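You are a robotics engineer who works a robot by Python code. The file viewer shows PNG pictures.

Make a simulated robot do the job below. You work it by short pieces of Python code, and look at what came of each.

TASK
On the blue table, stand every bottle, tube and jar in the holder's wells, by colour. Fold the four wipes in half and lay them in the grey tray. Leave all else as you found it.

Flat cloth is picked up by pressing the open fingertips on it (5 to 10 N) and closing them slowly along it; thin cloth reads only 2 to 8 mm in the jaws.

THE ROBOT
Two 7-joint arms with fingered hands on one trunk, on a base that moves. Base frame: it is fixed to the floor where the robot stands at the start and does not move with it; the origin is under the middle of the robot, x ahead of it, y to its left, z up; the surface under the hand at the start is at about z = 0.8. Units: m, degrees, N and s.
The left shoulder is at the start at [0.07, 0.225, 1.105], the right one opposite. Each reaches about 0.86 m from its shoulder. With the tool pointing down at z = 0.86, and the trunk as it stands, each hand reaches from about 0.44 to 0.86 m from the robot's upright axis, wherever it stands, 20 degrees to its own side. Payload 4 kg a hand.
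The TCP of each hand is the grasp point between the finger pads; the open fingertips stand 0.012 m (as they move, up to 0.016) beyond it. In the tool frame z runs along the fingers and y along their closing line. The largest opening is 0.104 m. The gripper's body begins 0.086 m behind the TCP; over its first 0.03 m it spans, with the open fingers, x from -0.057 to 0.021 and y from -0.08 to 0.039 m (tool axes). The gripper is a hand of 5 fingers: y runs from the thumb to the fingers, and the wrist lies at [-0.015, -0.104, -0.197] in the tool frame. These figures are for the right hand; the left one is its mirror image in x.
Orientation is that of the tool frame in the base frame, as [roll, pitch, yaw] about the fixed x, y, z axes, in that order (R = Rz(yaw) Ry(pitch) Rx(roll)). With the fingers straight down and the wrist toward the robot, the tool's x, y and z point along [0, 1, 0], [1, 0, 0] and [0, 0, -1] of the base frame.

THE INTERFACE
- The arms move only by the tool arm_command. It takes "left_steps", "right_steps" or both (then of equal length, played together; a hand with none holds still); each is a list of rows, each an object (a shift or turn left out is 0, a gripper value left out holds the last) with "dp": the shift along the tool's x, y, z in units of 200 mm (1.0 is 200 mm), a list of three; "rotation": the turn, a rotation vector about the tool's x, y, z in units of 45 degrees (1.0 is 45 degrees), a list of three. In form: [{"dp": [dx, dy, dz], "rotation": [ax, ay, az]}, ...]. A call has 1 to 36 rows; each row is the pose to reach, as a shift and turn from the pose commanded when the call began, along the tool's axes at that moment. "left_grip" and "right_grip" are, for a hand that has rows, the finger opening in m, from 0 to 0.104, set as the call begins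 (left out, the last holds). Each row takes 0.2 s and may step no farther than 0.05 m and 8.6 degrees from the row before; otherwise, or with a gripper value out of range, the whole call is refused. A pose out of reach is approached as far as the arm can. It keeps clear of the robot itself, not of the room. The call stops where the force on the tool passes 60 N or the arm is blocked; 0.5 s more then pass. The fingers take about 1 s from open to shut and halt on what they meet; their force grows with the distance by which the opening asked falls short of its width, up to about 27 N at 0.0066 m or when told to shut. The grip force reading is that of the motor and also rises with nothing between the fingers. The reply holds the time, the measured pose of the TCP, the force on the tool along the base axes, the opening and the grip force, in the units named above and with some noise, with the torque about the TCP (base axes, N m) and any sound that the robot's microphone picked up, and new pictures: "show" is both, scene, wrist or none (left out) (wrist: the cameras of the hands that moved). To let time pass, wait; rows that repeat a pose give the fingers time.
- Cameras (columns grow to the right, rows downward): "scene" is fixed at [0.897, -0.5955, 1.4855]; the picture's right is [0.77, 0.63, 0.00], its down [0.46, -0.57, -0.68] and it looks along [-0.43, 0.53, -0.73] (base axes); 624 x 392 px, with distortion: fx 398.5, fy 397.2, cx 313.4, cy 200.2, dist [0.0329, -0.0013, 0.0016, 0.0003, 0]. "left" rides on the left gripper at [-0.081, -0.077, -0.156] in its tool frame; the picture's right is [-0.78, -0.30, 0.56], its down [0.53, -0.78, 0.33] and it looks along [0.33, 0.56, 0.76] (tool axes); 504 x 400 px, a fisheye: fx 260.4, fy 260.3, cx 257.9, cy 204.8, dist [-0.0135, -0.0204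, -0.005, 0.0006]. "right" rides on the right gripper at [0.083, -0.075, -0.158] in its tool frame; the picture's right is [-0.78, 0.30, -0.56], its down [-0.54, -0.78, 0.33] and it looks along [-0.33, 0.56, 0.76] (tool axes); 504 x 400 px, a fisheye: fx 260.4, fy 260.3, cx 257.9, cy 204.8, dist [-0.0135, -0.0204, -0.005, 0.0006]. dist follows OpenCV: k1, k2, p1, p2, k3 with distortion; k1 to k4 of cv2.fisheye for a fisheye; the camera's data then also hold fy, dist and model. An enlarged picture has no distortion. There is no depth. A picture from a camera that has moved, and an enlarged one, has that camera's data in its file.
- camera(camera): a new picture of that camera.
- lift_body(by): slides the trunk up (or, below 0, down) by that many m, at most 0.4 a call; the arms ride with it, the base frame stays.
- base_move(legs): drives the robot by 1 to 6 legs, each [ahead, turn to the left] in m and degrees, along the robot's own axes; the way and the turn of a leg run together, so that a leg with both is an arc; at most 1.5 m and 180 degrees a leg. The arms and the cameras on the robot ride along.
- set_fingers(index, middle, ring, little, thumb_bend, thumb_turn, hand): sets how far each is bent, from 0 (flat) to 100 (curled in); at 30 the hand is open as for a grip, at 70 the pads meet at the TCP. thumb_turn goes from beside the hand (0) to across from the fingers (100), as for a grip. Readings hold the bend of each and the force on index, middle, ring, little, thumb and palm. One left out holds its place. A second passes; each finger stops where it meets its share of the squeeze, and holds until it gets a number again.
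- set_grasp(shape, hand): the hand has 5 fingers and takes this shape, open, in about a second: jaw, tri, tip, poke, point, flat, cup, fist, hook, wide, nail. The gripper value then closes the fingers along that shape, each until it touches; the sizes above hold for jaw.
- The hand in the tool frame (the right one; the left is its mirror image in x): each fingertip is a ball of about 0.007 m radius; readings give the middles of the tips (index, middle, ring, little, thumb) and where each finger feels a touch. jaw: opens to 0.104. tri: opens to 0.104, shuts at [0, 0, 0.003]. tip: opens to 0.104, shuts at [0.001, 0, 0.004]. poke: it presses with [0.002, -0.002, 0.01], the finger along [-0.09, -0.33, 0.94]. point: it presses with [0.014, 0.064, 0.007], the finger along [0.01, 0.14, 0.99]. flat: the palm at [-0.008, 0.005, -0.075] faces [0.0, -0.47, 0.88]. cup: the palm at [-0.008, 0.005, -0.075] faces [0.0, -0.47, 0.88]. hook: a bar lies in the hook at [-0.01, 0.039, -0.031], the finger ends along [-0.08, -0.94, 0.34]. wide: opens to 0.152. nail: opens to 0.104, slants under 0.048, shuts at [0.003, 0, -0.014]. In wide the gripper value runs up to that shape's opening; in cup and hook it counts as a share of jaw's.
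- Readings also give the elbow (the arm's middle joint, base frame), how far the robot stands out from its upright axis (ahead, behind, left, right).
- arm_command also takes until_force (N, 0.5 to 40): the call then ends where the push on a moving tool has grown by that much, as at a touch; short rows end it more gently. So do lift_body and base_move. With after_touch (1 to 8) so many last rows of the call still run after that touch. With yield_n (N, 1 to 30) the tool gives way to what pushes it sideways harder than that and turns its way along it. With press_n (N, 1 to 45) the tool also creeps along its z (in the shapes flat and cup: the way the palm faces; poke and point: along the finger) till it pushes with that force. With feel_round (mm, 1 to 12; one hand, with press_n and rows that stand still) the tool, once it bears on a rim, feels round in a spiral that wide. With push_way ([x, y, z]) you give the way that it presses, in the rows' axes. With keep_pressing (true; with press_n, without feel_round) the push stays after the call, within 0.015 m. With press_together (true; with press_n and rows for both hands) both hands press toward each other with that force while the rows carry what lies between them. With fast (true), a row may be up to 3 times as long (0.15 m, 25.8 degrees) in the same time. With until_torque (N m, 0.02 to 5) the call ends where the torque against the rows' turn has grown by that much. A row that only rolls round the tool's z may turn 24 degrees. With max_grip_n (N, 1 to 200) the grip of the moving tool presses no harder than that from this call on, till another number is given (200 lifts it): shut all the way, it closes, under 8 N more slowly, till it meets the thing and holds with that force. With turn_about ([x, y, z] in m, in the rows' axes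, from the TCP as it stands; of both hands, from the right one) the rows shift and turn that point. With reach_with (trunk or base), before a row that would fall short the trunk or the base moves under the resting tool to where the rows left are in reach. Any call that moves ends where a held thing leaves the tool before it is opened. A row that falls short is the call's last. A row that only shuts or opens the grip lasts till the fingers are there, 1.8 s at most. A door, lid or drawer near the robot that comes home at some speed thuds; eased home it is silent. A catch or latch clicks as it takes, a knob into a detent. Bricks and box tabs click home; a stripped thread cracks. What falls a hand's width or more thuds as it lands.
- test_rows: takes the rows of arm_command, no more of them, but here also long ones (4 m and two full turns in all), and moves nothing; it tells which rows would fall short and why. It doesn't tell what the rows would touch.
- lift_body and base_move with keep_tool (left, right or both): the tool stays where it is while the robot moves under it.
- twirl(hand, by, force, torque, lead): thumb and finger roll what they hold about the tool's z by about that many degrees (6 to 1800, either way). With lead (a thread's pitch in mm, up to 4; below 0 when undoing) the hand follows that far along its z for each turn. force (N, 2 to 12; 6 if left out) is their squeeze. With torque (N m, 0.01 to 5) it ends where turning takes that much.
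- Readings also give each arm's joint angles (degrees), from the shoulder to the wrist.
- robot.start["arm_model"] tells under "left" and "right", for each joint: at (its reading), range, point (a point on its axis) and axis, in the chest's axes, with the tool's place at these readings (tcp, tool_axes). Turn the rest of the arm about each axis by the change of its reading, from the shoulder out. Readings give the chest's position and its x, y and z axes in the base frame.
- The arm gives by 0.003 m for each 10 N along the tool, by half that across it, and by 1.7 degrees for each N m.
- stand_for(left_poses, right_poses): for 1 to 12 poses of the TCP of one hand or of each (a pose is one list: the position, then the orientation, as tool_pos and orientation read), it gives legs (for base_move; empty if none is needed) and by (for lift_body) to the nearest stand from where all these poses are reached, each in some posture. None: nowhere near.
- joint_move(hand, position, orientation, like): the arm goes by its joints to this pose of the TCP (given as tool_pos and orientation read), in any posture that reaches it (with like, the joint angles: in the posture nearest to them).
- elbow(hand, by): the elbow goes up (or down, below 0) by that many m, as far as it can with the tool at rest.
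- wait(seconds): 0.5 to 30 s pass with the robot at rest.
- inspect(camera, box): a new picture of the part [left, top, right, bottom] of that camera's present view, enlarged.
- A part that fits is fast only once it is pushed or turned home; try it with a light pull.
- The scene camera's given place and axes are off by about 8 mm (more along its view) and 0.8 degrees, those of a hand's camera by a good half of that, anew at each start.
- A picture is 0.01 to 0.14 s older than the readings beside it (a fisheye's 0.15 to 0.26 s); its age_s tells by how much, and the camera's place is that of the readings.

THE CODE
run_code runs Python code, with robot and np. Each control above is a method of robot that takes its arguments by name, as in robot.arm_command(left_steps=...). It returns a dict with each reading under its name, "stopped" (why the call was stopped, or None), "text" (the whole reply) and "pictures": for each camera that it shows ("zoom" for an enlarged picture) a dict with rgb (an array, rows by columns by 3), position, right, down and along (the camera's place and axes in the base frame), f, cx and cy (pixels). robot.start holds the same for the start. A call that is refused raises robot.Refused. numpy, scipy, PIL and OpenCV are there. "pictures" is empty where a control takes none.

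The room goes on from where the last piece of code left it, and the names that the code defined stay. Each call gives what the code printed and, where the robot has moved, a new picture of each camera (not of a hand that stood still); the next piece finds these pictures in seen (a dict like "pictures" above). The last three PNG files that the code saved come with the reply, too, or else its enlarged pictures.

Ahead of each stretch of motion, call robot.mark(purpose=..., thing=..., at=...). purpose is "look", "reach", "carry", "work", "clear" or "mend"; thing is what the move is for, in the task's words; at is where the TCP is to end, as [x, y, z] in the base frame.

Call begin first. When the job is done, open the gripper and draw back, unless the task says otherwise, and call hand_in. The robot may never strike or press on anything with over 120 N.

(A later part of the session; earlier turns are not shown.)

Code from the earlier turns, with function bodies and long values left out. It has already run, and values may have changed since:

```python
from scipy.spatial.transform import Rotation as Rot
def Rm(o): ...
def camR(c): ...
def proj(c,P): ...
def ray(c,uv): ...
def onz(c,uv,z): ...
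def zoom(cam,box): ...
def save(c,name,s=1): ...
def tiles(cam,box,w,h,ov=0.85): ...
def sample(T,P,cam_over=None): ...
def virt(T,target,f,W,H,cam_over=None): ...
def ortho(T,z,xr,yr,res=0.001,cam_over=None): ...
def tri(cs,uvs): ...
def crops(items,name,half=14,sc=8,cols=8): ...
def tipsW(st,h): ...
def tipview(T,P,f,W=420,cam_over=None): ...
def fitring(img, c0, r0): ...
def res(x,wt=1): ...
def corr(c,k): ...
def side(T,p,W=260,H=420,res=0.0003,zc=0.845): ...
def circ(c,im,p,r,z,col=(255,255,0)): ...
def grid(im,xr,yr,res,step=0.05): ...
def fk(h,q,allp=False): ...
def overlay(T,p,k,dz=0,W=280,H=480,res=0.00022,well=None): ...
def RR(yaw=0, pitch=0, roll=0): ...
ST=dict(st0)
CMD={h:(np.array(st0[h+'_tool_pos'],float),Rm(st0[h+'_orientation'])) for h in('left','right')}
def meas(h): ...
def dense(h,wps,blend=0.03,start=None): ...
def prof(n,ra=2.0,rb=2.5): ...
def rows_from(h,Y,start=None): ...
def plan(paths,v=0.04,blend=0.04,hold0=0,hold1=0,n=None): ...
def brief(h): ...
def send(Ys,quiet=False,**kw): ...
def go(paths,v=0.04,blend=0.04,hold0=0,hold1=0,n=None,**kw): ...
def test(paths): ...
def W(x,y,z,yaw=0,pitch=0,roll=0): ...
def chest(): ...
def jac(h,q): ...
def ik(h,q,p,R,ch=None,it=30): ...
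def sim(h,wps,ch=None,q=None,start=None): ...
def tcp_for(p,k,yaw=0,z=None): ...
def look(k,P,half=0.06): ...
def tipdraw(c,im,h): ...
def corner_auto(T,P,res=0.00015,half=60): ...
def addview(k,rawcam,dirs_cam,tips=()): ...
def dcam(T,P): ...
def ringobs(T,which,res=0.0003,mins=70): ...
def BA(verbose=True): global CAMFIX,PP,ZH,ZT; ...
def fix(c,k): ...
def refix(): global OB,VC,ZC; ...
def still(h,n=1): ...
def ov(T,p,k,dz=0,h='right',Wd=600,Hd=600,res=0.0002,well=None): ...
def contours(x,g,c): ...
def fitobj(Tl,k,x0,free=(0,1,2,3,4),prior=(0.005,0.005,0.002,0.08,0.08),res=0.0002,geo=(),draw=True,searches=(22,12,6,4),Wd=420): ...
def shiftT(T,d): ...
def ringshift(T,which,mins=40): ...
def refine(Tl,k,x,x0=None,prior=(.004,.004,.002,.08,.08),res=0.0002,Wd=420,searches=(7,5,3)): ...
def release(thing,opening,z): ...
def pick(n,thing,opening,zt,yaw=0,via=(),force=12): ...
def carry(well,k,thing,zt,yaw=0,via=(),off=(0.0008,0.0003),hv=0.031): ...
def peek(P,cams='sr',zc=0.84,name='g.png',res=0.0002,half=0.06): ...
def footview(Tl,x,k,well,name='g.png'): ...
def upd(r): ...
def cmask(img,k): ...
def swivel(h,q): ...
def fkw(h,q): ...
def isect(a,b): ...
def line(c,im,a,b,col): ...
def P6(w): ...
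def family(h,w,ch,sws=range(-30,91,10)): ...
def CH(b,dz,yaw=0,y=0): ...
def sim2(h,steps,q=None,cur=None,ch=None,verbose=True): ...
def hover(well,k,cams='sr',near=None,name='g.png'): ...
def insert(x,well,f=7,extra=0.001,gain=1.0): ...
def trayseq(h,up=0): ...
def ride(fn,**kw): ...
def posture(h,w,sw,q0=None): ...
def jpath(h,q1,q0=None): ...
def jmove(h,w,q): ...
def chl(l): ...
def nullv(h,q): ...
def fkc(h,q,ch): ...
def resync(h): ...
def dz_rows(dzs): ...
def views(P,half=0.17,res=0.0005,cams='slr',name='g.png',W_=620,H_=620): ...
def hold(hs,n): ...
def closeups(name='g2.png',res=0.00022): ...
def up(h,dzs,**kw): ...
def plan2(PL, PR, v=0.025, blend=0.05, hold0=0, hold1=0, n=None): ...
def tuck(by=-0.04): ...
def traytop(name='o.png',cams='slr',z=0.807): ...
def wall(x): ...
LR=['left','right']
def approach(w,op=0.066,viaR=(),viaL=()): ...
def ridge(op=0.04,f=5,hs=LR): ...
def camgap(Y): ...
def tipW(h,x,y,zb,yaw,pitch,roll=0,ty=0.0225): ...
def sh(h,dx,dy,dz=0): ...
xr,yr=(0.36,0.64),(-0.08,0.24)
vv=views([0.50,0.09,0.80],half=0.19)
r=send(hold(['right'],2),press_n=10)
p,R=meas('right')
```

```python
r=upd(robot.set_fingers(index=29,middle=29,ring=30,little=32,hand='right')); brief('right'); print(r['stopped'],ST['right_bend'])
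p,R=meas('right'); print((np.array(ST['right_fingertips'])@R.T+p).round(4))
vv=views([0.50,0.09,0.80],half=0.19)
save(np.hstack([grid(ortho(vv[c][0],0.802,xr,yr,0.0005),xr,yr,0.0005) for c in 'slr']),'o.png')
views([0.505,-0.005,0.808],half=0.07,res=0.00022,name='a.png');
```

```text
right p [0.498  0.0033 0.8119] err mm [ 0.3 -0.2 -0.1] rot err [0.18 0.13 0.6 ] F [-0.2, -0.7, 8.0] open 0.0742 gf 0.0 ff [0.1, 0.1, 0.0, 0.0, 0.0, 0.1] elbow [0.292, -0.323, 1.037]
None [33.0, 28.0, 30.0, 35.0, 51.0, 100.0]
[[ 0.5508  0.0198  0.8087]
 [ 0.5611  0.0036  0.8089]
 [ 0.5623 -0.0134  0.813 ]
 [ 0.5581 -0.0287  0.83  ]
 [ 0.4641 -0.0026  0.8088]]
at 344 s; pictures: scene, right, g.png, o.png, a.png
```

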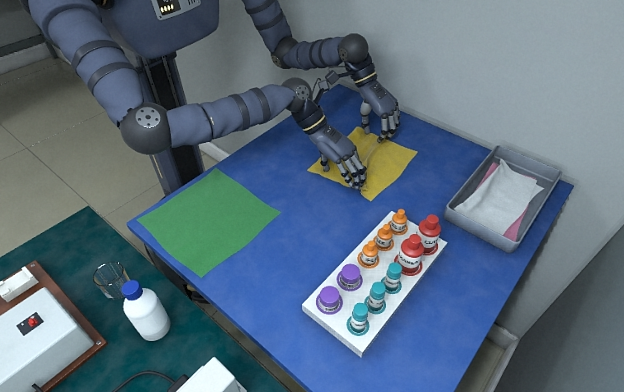

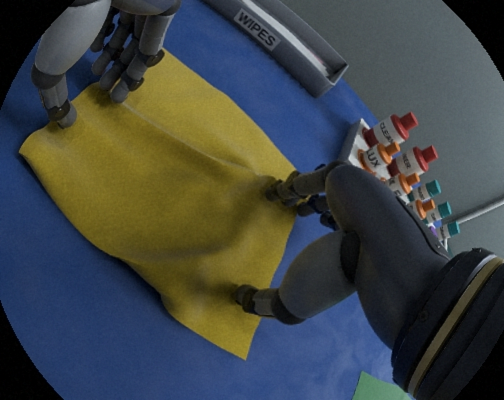

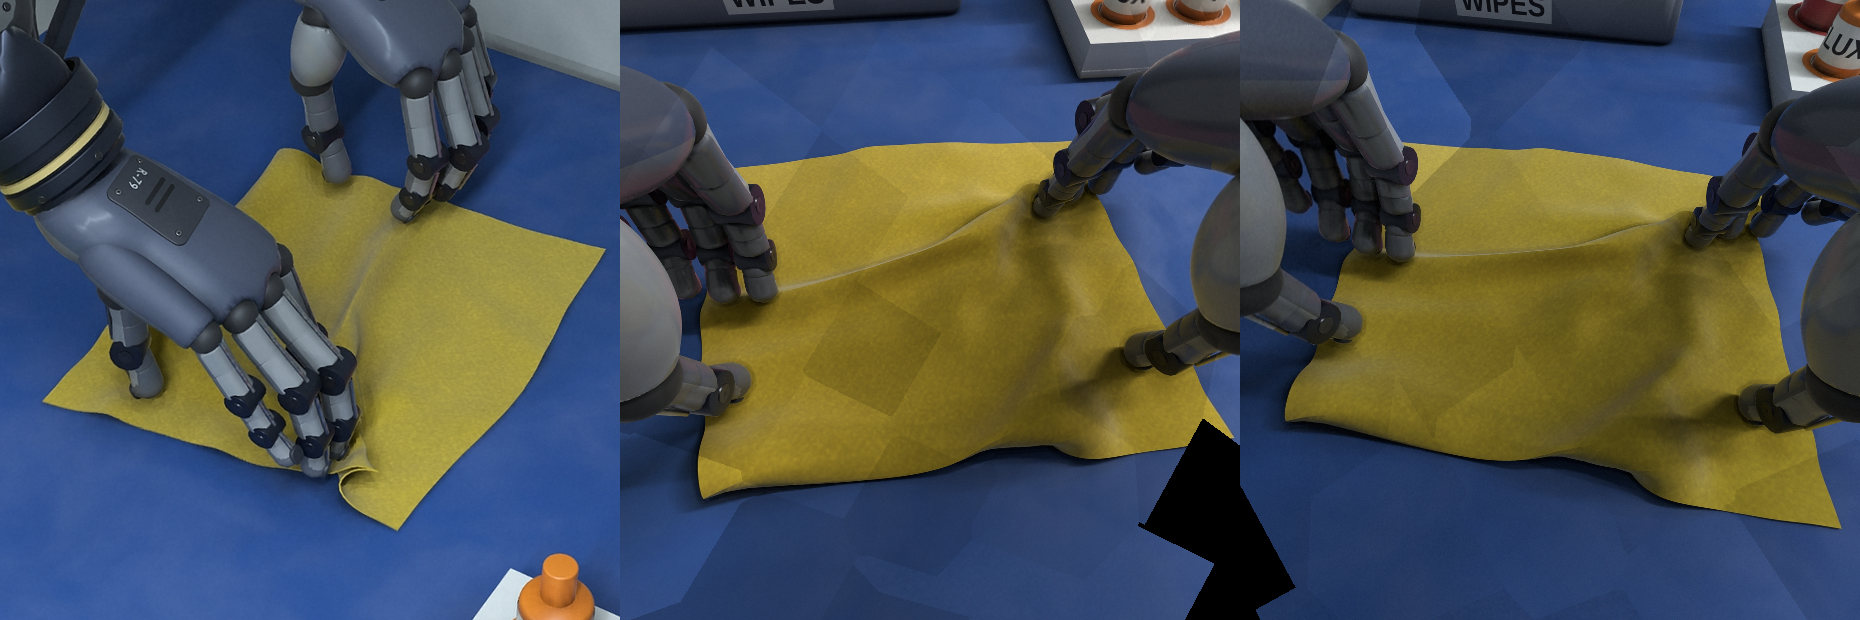

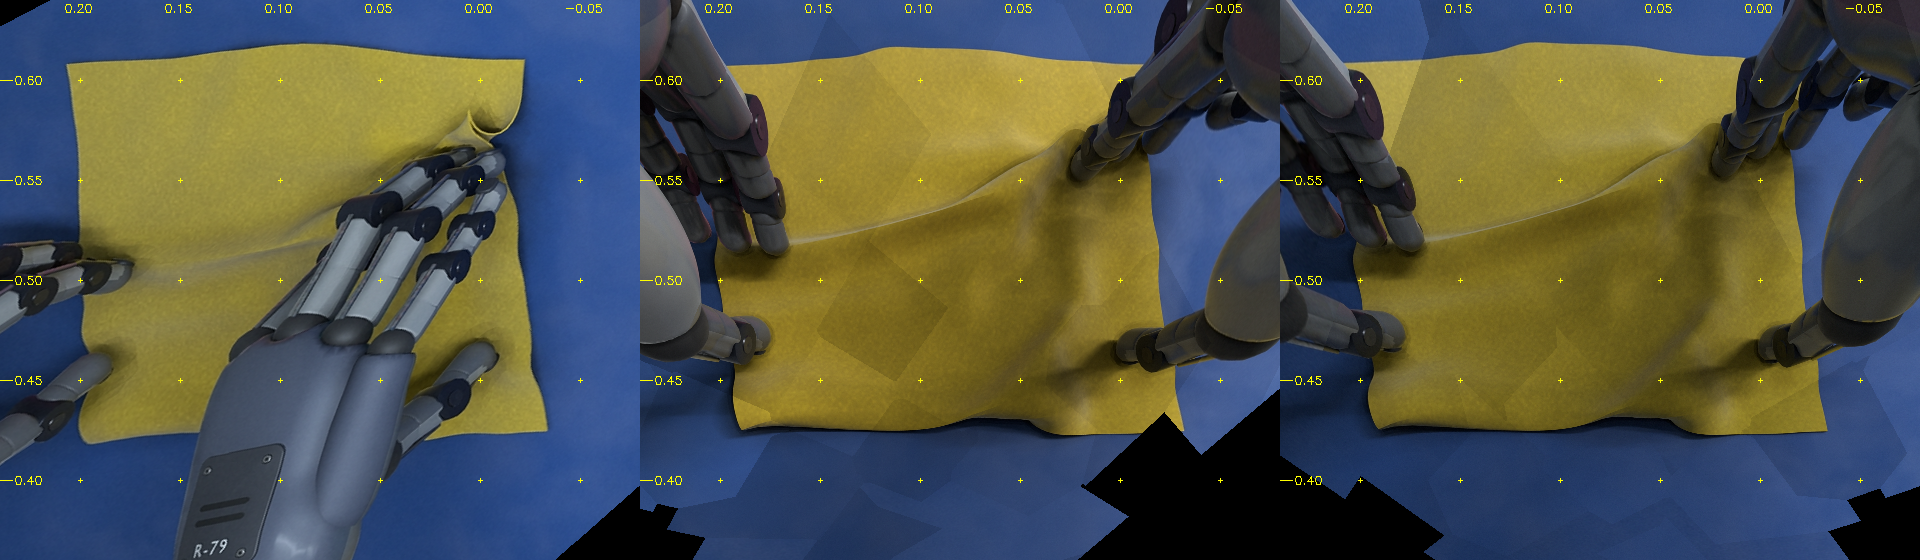

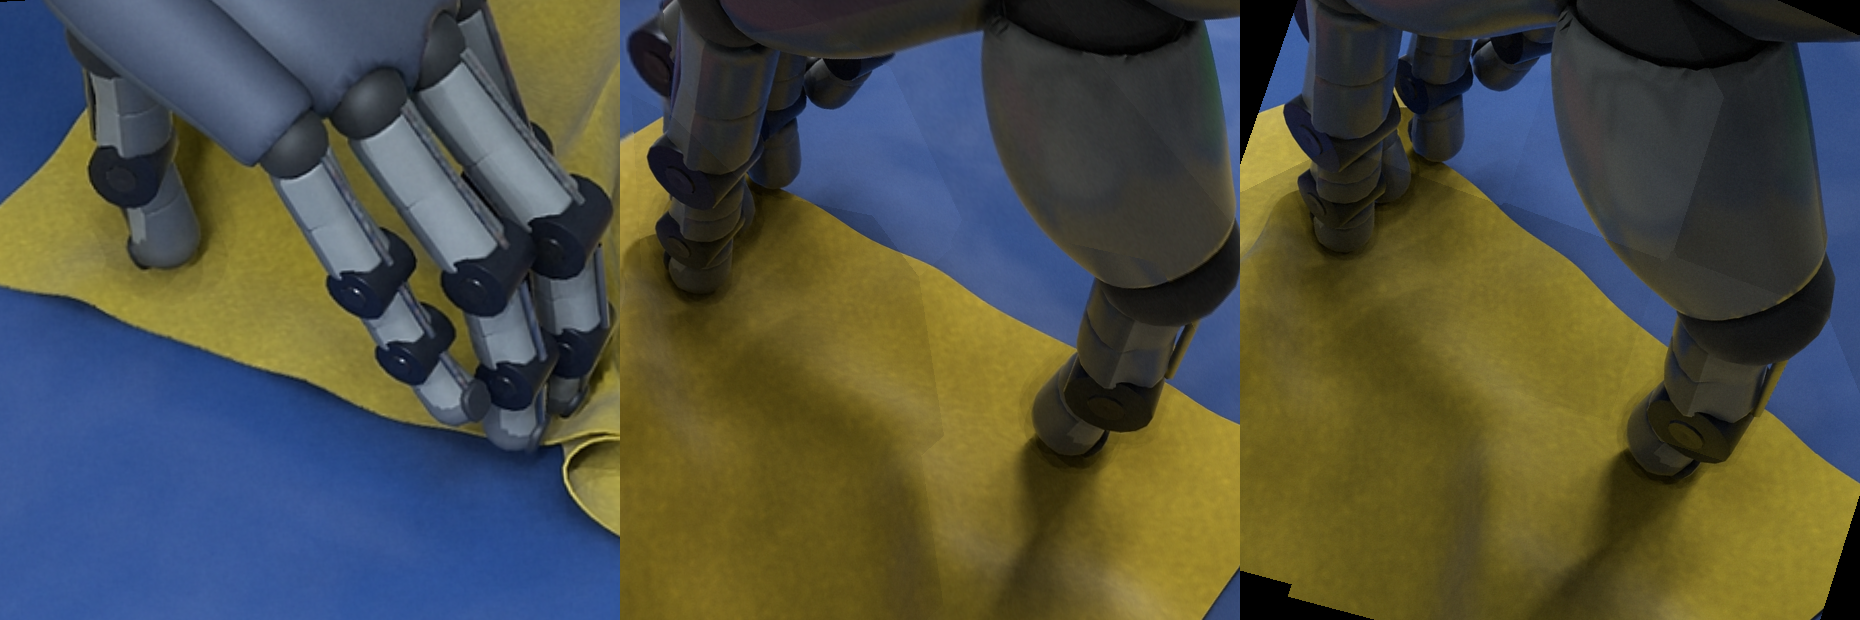

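```python
robot.mark(purpose='reach',thing='yellow wipe',at=[0.517,0.092,0.812])
for h in LR: resync(h)
print(np.degrees(Rot.from_matrix(meas('left')[1]@CMD['left'][1].T).as_rotvec()).round(2))
r=go({'right':[W(.499,.004,.826,11,1)]},n=2)
r=send(plan2([W(.495,.174,.821,-2,-0.7)],[W(.538,.011,.828,16,0.2)],n=3),right_grip=0.023)
for h in LR: resync(h)
r=send(plan2([W(.495,.174,.8125,-2,-0.7)],[W(.539,.011,.8125,16,0.2)],n=3),right_grip=0.030)
r=send(hold(LR,2),press_n=6)
for h in LR:
    resync(h); p,R=meas(h); print((np.array(ST[h+'_fingertips'])@R.T+p).round(4)[[0,1,4]])
vv=views([0.51,0.09,0.80],half=0.19)
save(np.hstack([grid(ortho(vv[c][0],0.802,xr,yr,0.0005),xr,yr,0.0005) for c in 'slr']),'o.png')
closeups()
```

```text
[-0.17 -0.99 -0.1 ]
right p [0.4995 0.0036 0.8206] err mm [ 0.5 -0.4 -5.4] rot err [ 0.39 -0.43  0.1 ] F [1.3, 0.5, -1.6] open 0.0779 gf 0.0 ff [0.0, 0.0, 0.0, 0.1, 0.0, 0.1] elbow [0.293, -0.326, 1.04]
STOPPED stopped in row 2 (right hand): the held thing left the tool; the commanded pose is now the measured one
  >> ["right joints allow a turn about the tool's z of: [80.0, -120.0]", 'stopped in row 2 (right hand): the held thing left the tool; the commanded pose is now the measured one']
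left p [0.4958 0.1746 0.8209] err mm [ 0.8  0.6 -0.1] rot err [-0.24 -1.09 -0.3 ] F [1.0, 2.1, -0.5] open 0.0307 gf 0.1 ff [0.0, 0.0, 0.1, 0.0, 0.0, 0.1] elbow [0.109, 0.251, 0.898]
right p [0.5383 0.0115 0.8231] err mm [ 0.3  0.5 -4.9] rot err [ 0.4 -0.3  0.3] F [0.4, 0.2, 0.3] open 0.037 gf 0.7 ff [0.0, 0.0, 0.0, 0.0, 0.1, 0.0] elbow [0.302, -0.31, 1.052]
  >> ["left joints allow a turn about the tool's z of: [190.0, -70.0]", "right joints allow a turn about the tool's z of: [70.0, -90.0]"]
left p [0.495  0.1739 0.8123] err mm [ 0.  -0.1 -0.2] rot err [-0.24 -1.09 -0.3 ] F [0.6, 2.5, 2.0] open 0.0304 gf 0.1 ff [0.0, 0.0, 0.0, 0.0, 0.0, 0.0] elbow [0.106, 0.25, 0.897]
right p [0.539  0.0112 0.8128] err mm [0.  0.2 0.3] rot err [ 0.45 -0.49  0.2 ] F [1.3, 0.5, 2.5] open 0.0304 gf 0.1 ff [0.0, 0.1, 0.0, 0.1, 0.0, 0.0] elbow [0.3, -0.308, 1.047]
  >> ["left joints allow a turn about the tool's z of: [190.0, -60.0]", "right joints allow a turn about the tool's z of: [70.0, -90.0]"]
left p [0.495  0.1737 0.8121] err mm [ 0.  -0.3 -0.4] rot err [-0.25 -1.29 -0.3 ] F [0.6, 2.7, 3.7] open 0.0314 gf 0.1 ff [0.0, 0.1, 0.0, 0.1, 0.0, 0.0] elbow [0.105, 0.25, 0.897]
right p [0.539  0.0105 0.8123] err mm [ 0.  -0.5 -0.2] rot err [ 0.48 -0.59  0.2 ] F [1.7, -0.5, 5.9] open 0.031 gf 0.1 ff [0.0, 0.0, 0.0, 0.0, 0.0, 0.1] elbow [0.299, -0.308, 1.046]
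  >> ["left joints allow a turn about the tool's z of: [190.0, -60.0]", "right joints allow a turn about the tool's z of: [70.0, -90.0]"]
[[0.5166 0.1676 0.808 ]
 [0.5172 0.1847 0.8084]
 [0.4724 0.174  0.8099]]
[[0.5585 0.0224 0.8087]
 [0.563  0.0057 0.8085]
 [0.5171 0.0049 0.808 ]]
at 349 s; pictures: scene, right, left, g.png, o.png, g2.png
```

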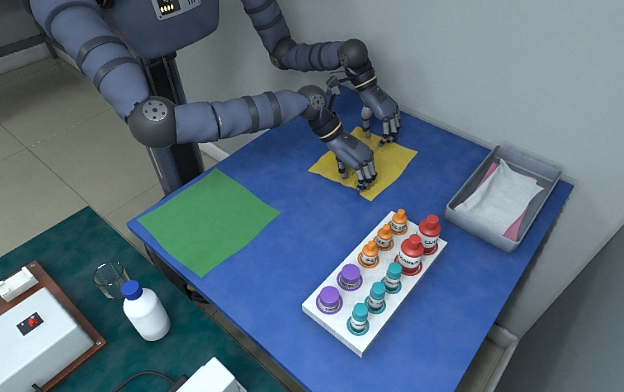

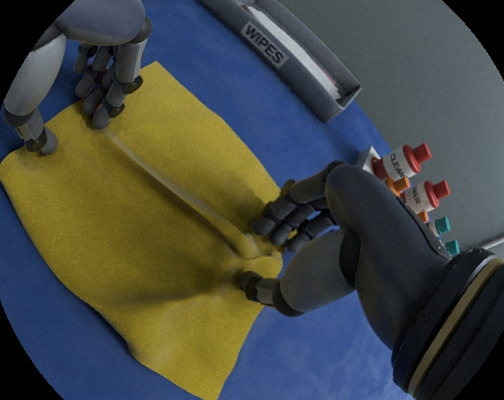

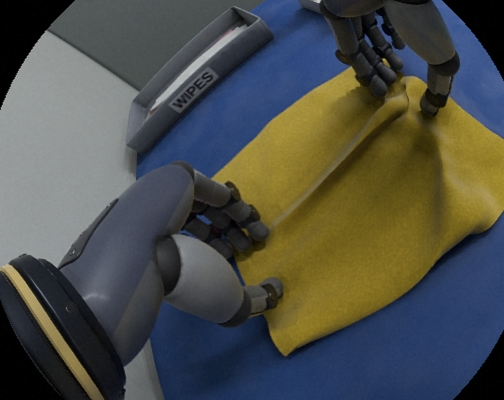

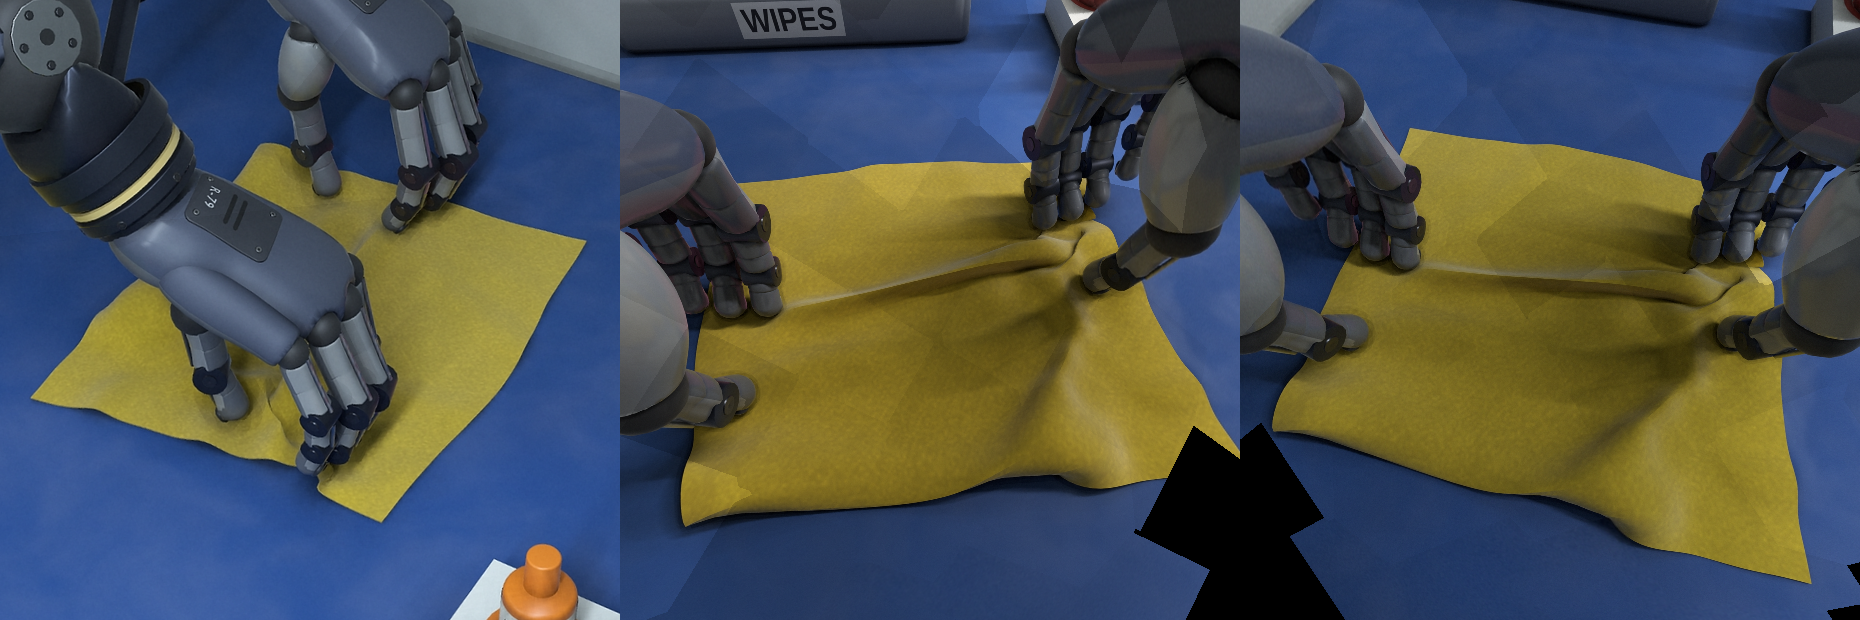

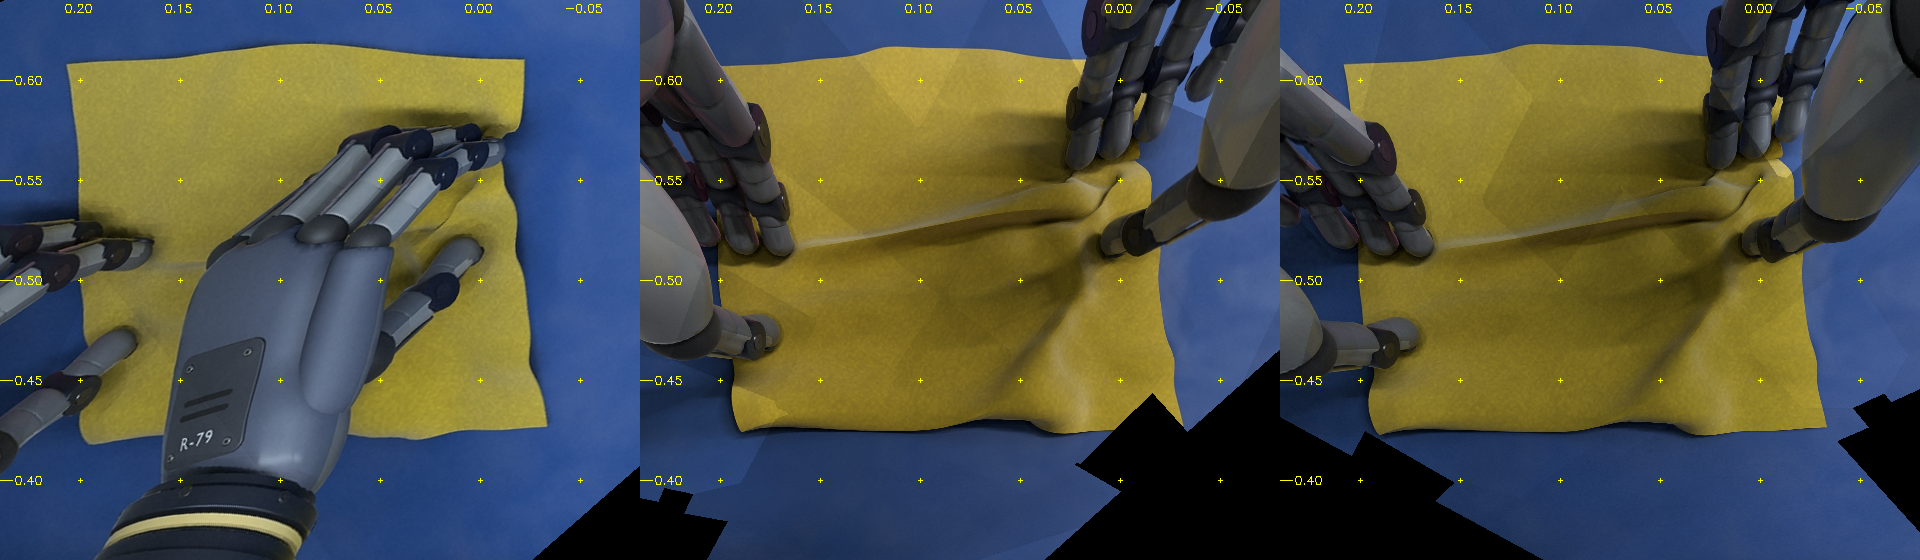

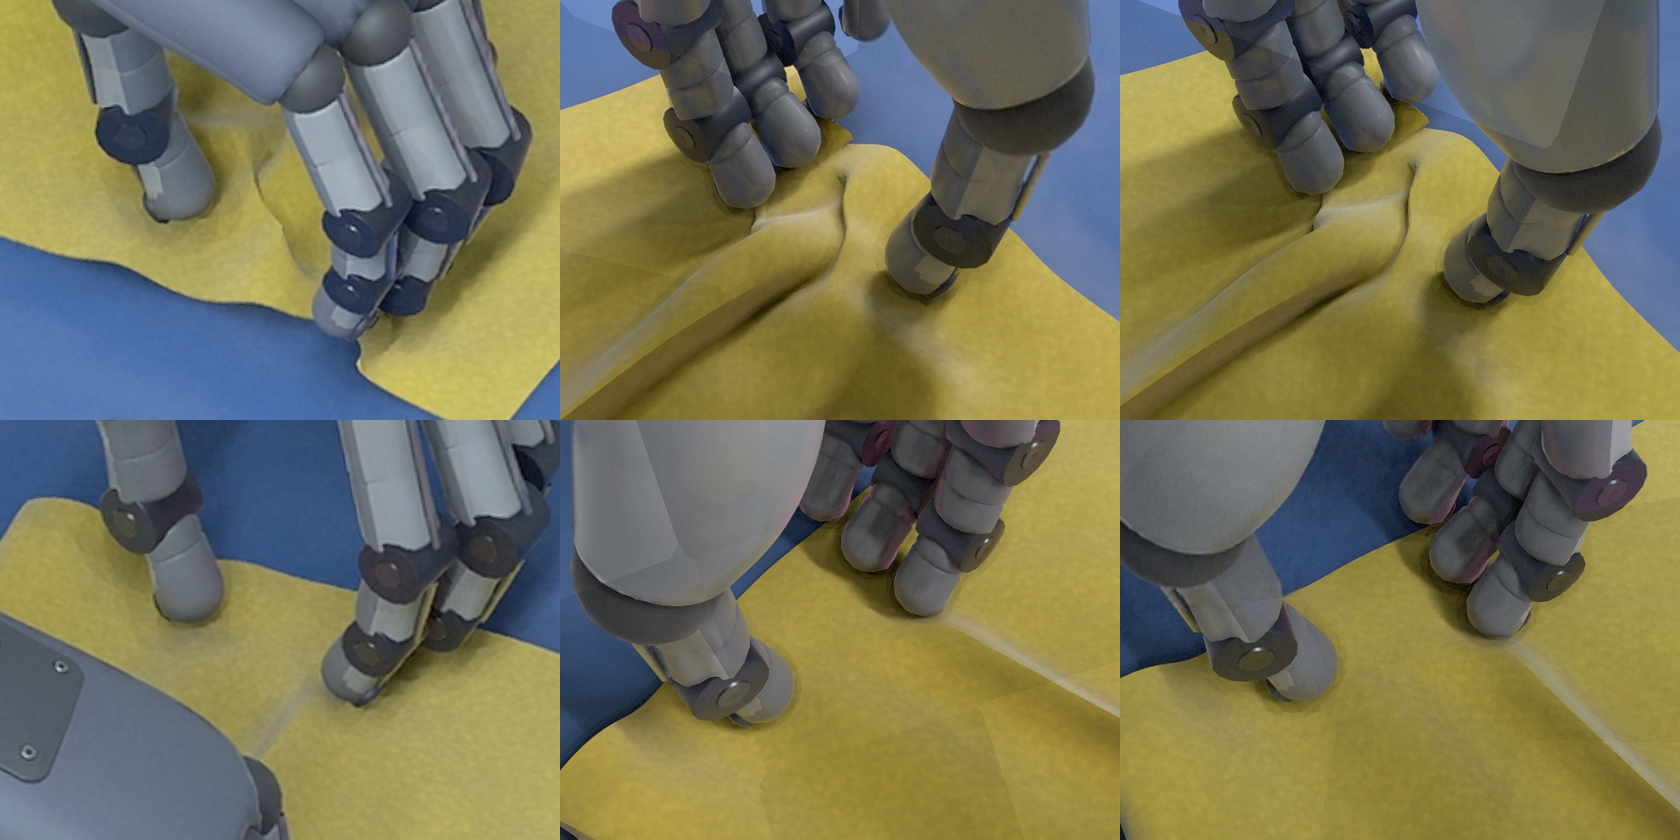

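```python
robot.mark(purpose='mend',thing='yellow wipe',at=[0.496,0.006,0.812])
tt=np.array([0,-0.023,0.0035])
def thW(c,yaw,pitch): R=RR(yaw,pitch); return (c-R@tt,R)
c0=CMD['right'][0]+CMD['right'][1]@tt
r=go({'right':[thW(c0,16,13)]},n=3)
d=np.array([-0.044,-0.005,0])
r=go({'right':[(CMD['right'][0]+d,CMD['right'][1])]},v=0.01,press_n=5); resync('right')
c1=CMD['right'][0]+CMD['right'][1]@tt; print(c0,c1)
vv=views([0.50,0.09,0.80],half=0.19)
save(np.hstack([grid(ortho(vv[c][0],0.802,xr,yr,0.0005),xr,yr,0.0005) for c in 'slr']),'o.png')
closeups()
```

```text
right p [0.5361 0.0108 0.8174] err mm [-1.6  0.7  0.1] rot err [ 0.33 -0.42  0.3 ] F [-1.9, -0.5, 6.0] open 0.032 gf 1.2 ff [0.0, 0.1, 0.1, 0.0, 2.0, 0.0] elbow [0.283, -0.331, 1.025]
  >> ["right joints allow a turn about the tool's z of: [80.0, -50.0]"]
right p [0.4974 0.0061 0.8163] err mm [ 3.7  1.  -1. ] rot err [ 0.59 -0.97  0.3 ] F [8.5, 1.6, 11.0] open 0.0294 gf 0.0 ff [0.0, 0.0, 0.1, 0.0, 4.8, 0.0] elbow [0.27, -0.347, 1.012]
  >> ["right joints allow a turn about the tool's z of: [80.0, -60.0]"]
[0.5169 0.0042 0.8087] [0.4766 0.0001 0.8077]
at 352 s; pictures: scene, right, g.png, o.png, g2.png
```

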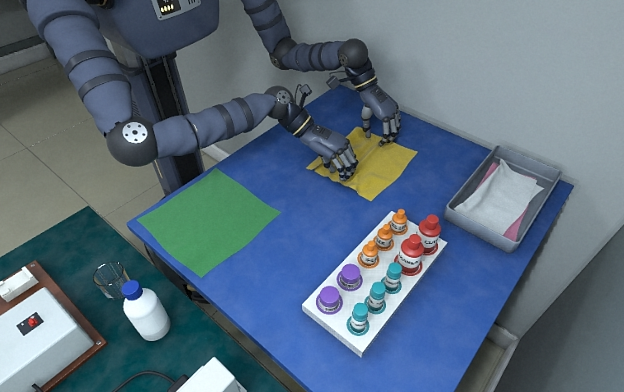

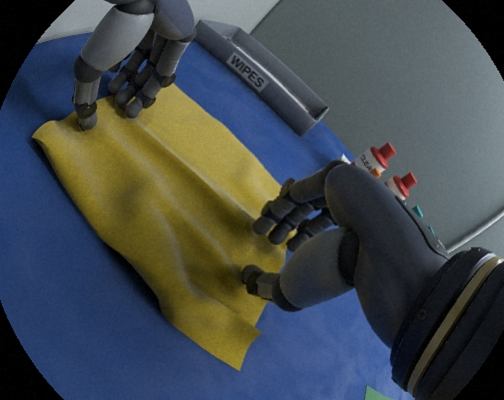

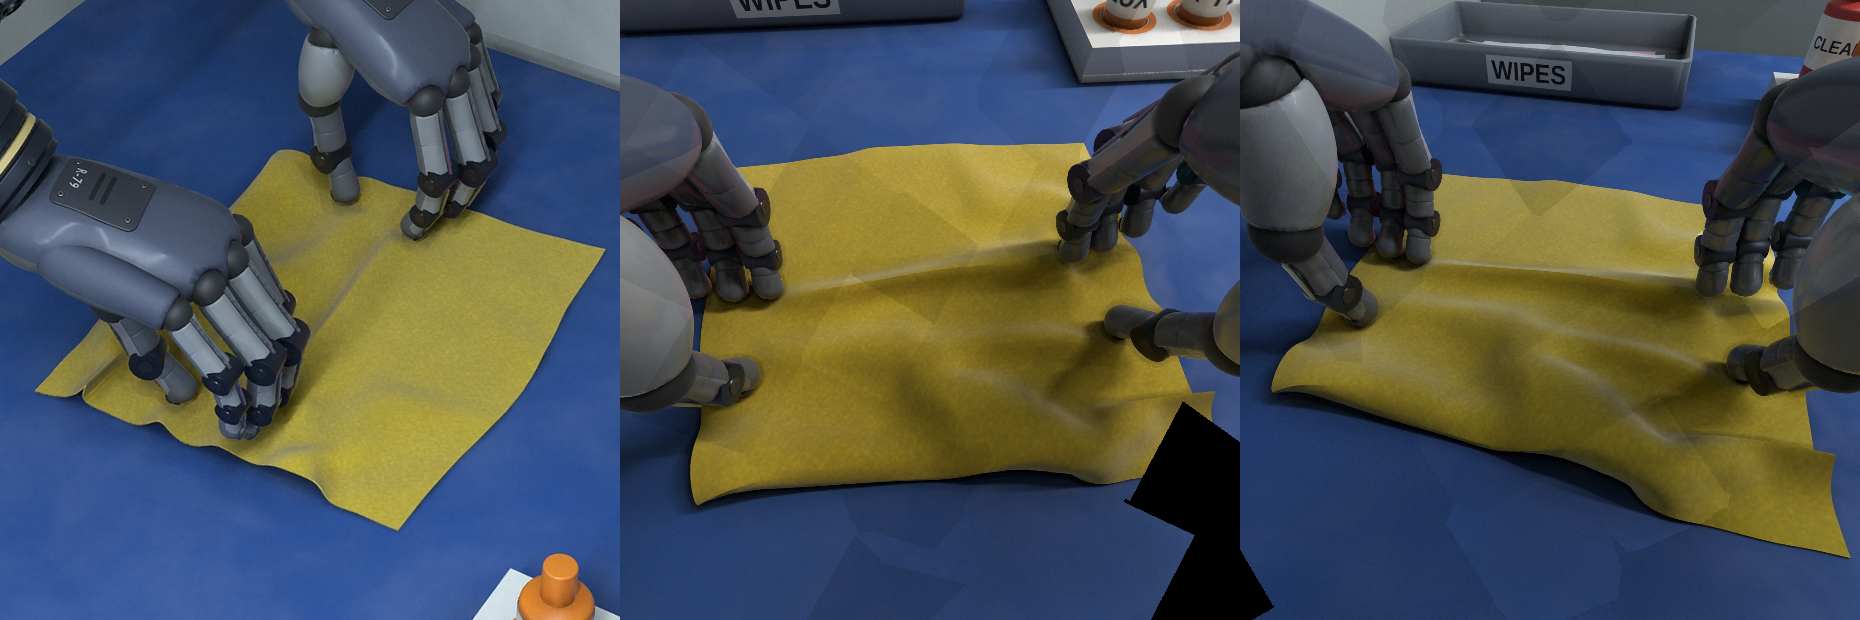

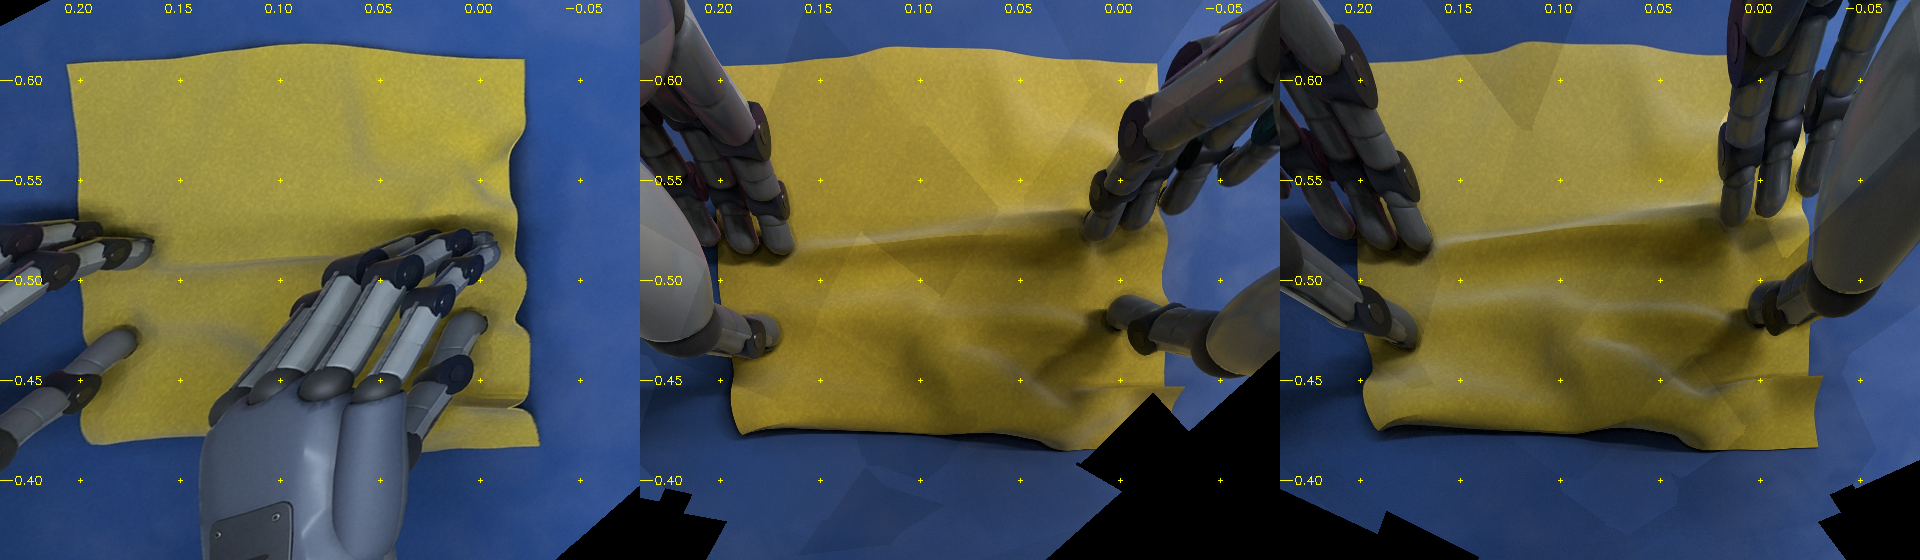

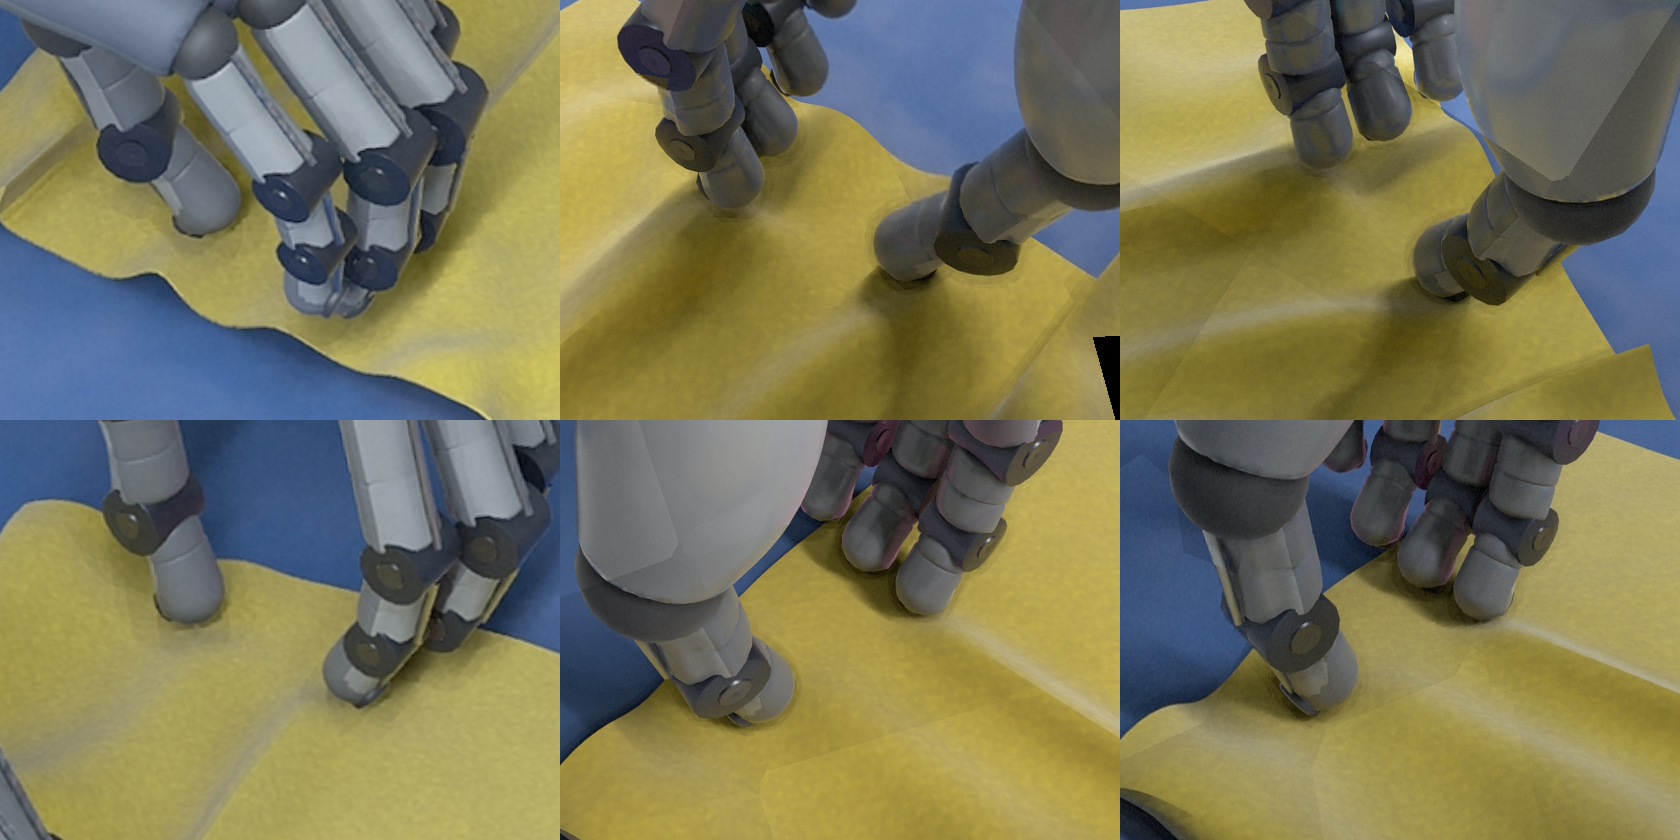

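```python
robot.mark(purpose='work',thing='yellow wipe',at=[0.497,0.09,0.812])
c1=CMD['right'][0]+CMD['right'][1]@tt
r=go({'right':[thW(c1+[0.002,0,0.0012],16,-0.3)]},n=3)
r=send(hold(LR,2),press_n=6)
for h in LR:
    resync(h); p,R=meas(h); print((np.array(ST[h+'_fingertips'])@R.T+p).round(4)[[0,1,4]],ST[h+'_opening'])
closeups()
```

```text
right p [0.5005 0.0075 0.8128] err mm [-0.2  1.   0.5] rot err [ 0.7  -0.63 -0.  ] F [8.9, 2.1, 11.5] open 0.0347 gf 0.1 ff [0.1, 0.1, 0.0, 0.0, 0.1, 0.1] elbow [0.288, -0.325, 1.03]
  >> ["right joints allow a turn about the tool's z of: [80.0, -110.0]"]
left p [0.4955 0.1738 0.8125] err mm [0.5 0.1 0.4] rot err [-0.24 -1.09 -0.3 ] F [1.0, 2.4, 5.0] open 0.0297 gf 0.1 ff [0.0, 0.0, 0.0, 0.0, 0.2, 0.0] elbow [0.107, 0.25, 0.897]
right p [0.4982 0.0074 0.8124] err mm [-2.5  0.9  0.1] rot err [ 0.67 -0.53  0.1 ] F [4.9, 1.0, 6.8] open 0.034 gf 0.0 ff [0.0, 0.0, 0.0, 0.1, 0.3, 0.0] elbow [0.287, -0.326, 1.03]
  >> ["left joints allow a turn about the tool's z of: [190.0, -60.0]", "right joints allow a turn about the tool's z of: [80.0, -110.0]"]
[[0.5171 0.1677 0.8084]
 [0.5177 0.1848 0.8087]
 [0.4722 0.1748 0.8099]] 0.0297
[[ 0.5177  0.0193  0.8086]
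 [ 0.5222  0.0026  0.8084]
 [ 0.4715 -0.0002  0.8095]] 0.034
at 354 s; pictures: scene, right, g2.png
```

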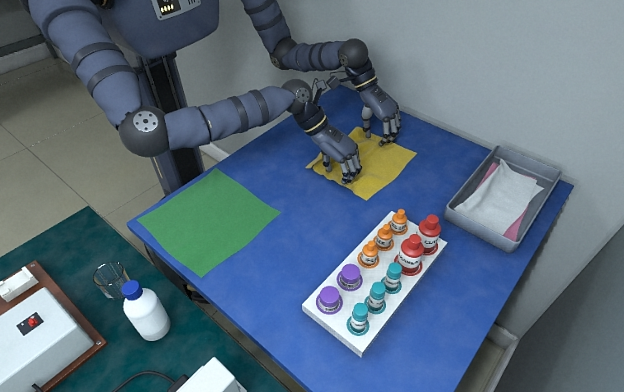

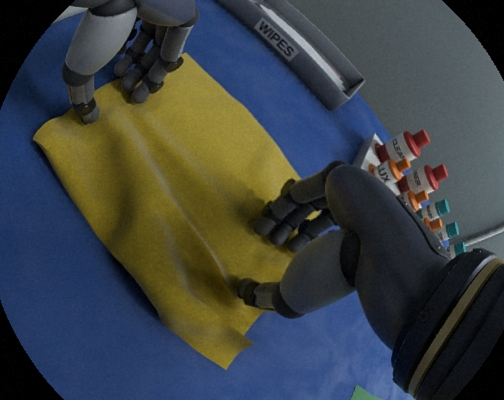

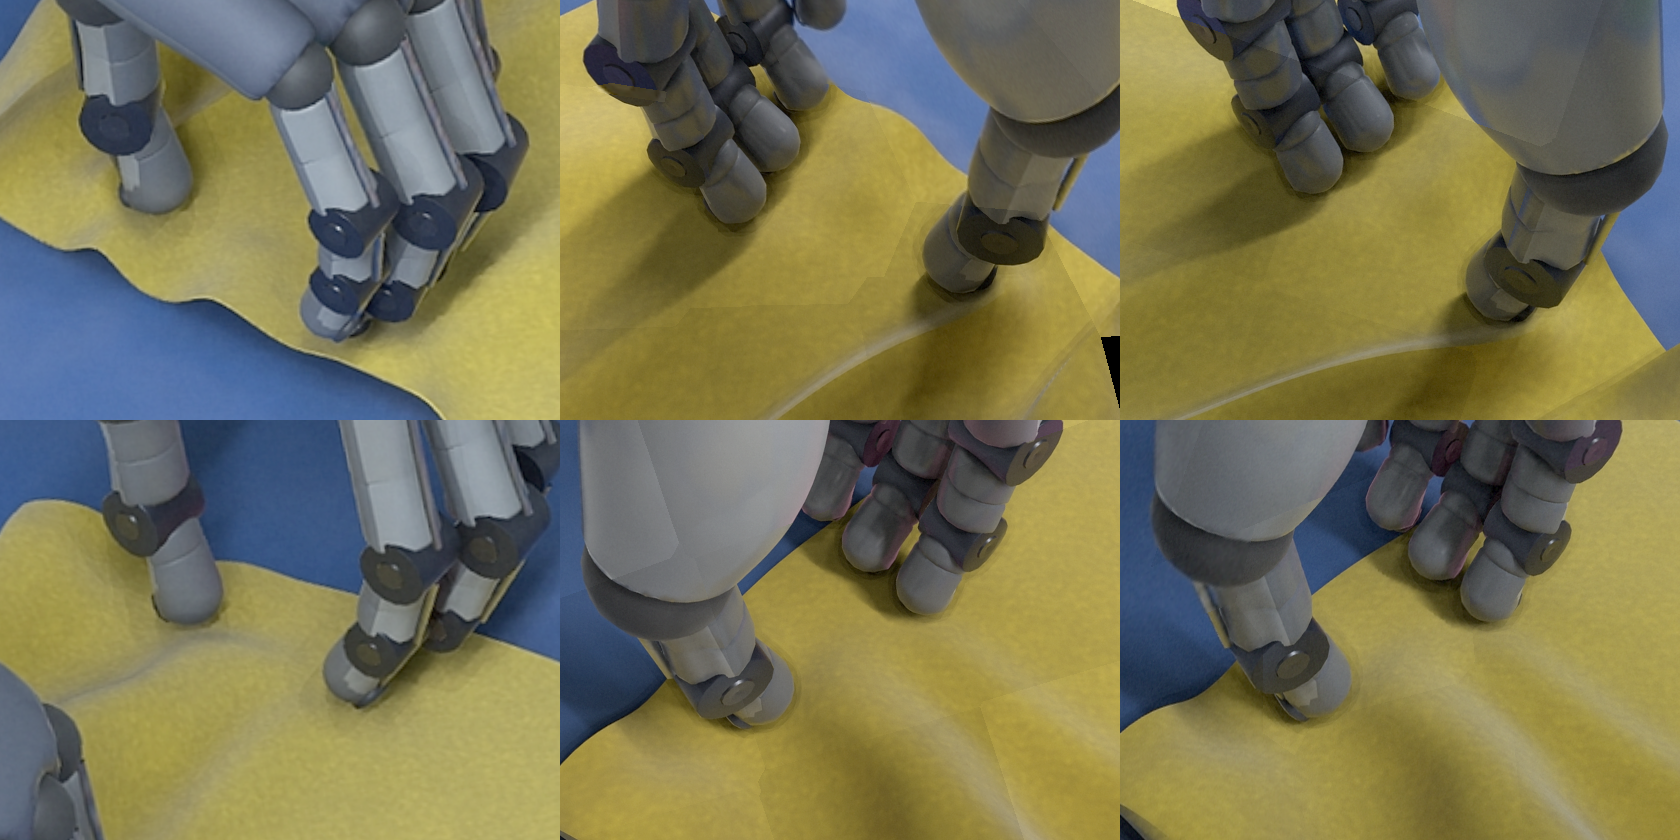

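```python
r=send(hold(LR,5),left_grip=0.0,right_grip=0.0,max_grip_n=25)
if r['stopped']:
    for h in LR: resync(h)
print(ST['left_fingertips'],ST['right_fingertips'],ST['time'])
vv=views([0.50,0.09,0.80],half=0.19)
save(np.hstack([grid(ortho(vv[c][0],0.802,xr,yr,0.0005),xr,yr,0.0005) for c in 'slr']),'o.png')
closeups()
```

```text
left p [0.4954 0.1734 0.8106] err mm [-0.1 -0.4 -1.9] rot err [-0.24 -1.09 -0.3 ] F [1.2, 0.9, 1.7] open 0.0 gf 25.1 ff [0.1, 0.0, 0.0, 0.1, 0.0, 0.0] elbow [0.105, 0.25, 0.897]
right p [0.4963 0.0071 0.8119] err mm [-1.9 -0.3 -0.5] rot err [ 0.56 -0.15  0.2 ] F [0.4, 0.4, 1.3] open 0.0294 gf 0.0 ff [0.1, 0.0, 0.1, 0.0, 0.0, 0.1] elbow [0.287, -0.326, 1.03]
STOPPED stopped in row 1 (left hand): the held thing left the tool; the commanded pose is now the measured one
  >> ["left joints allow a turn about the tool's z of: [190.0, -60.0]", "right joints allow a turn about the tool's z of: [80.0, -110.0]", 'stopped in row 1 (left hand): the held thing left the tool; the commanded pose is now the measured one']
[[-0.0064, -0.0022, 0.0033], [0.0122, -0.0019, 0.0026], [0.0275, -0.0002, -0.0001], [0.0439, 0.002, -0.0137], [0.0016, -0.005, 0.0]] [[0.0063, 0.0207, 0.0035], [-0.0113, 0.0217, 0.0041], [-0.0276, 0.0232, 0.0001], [-0.0415, 0.0242, -0.0119], [0.0006, -0.0173, 0.0018]] 356.5
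at 357 s; pictures: scene, right, left, g.png, o.png, g2.png
```

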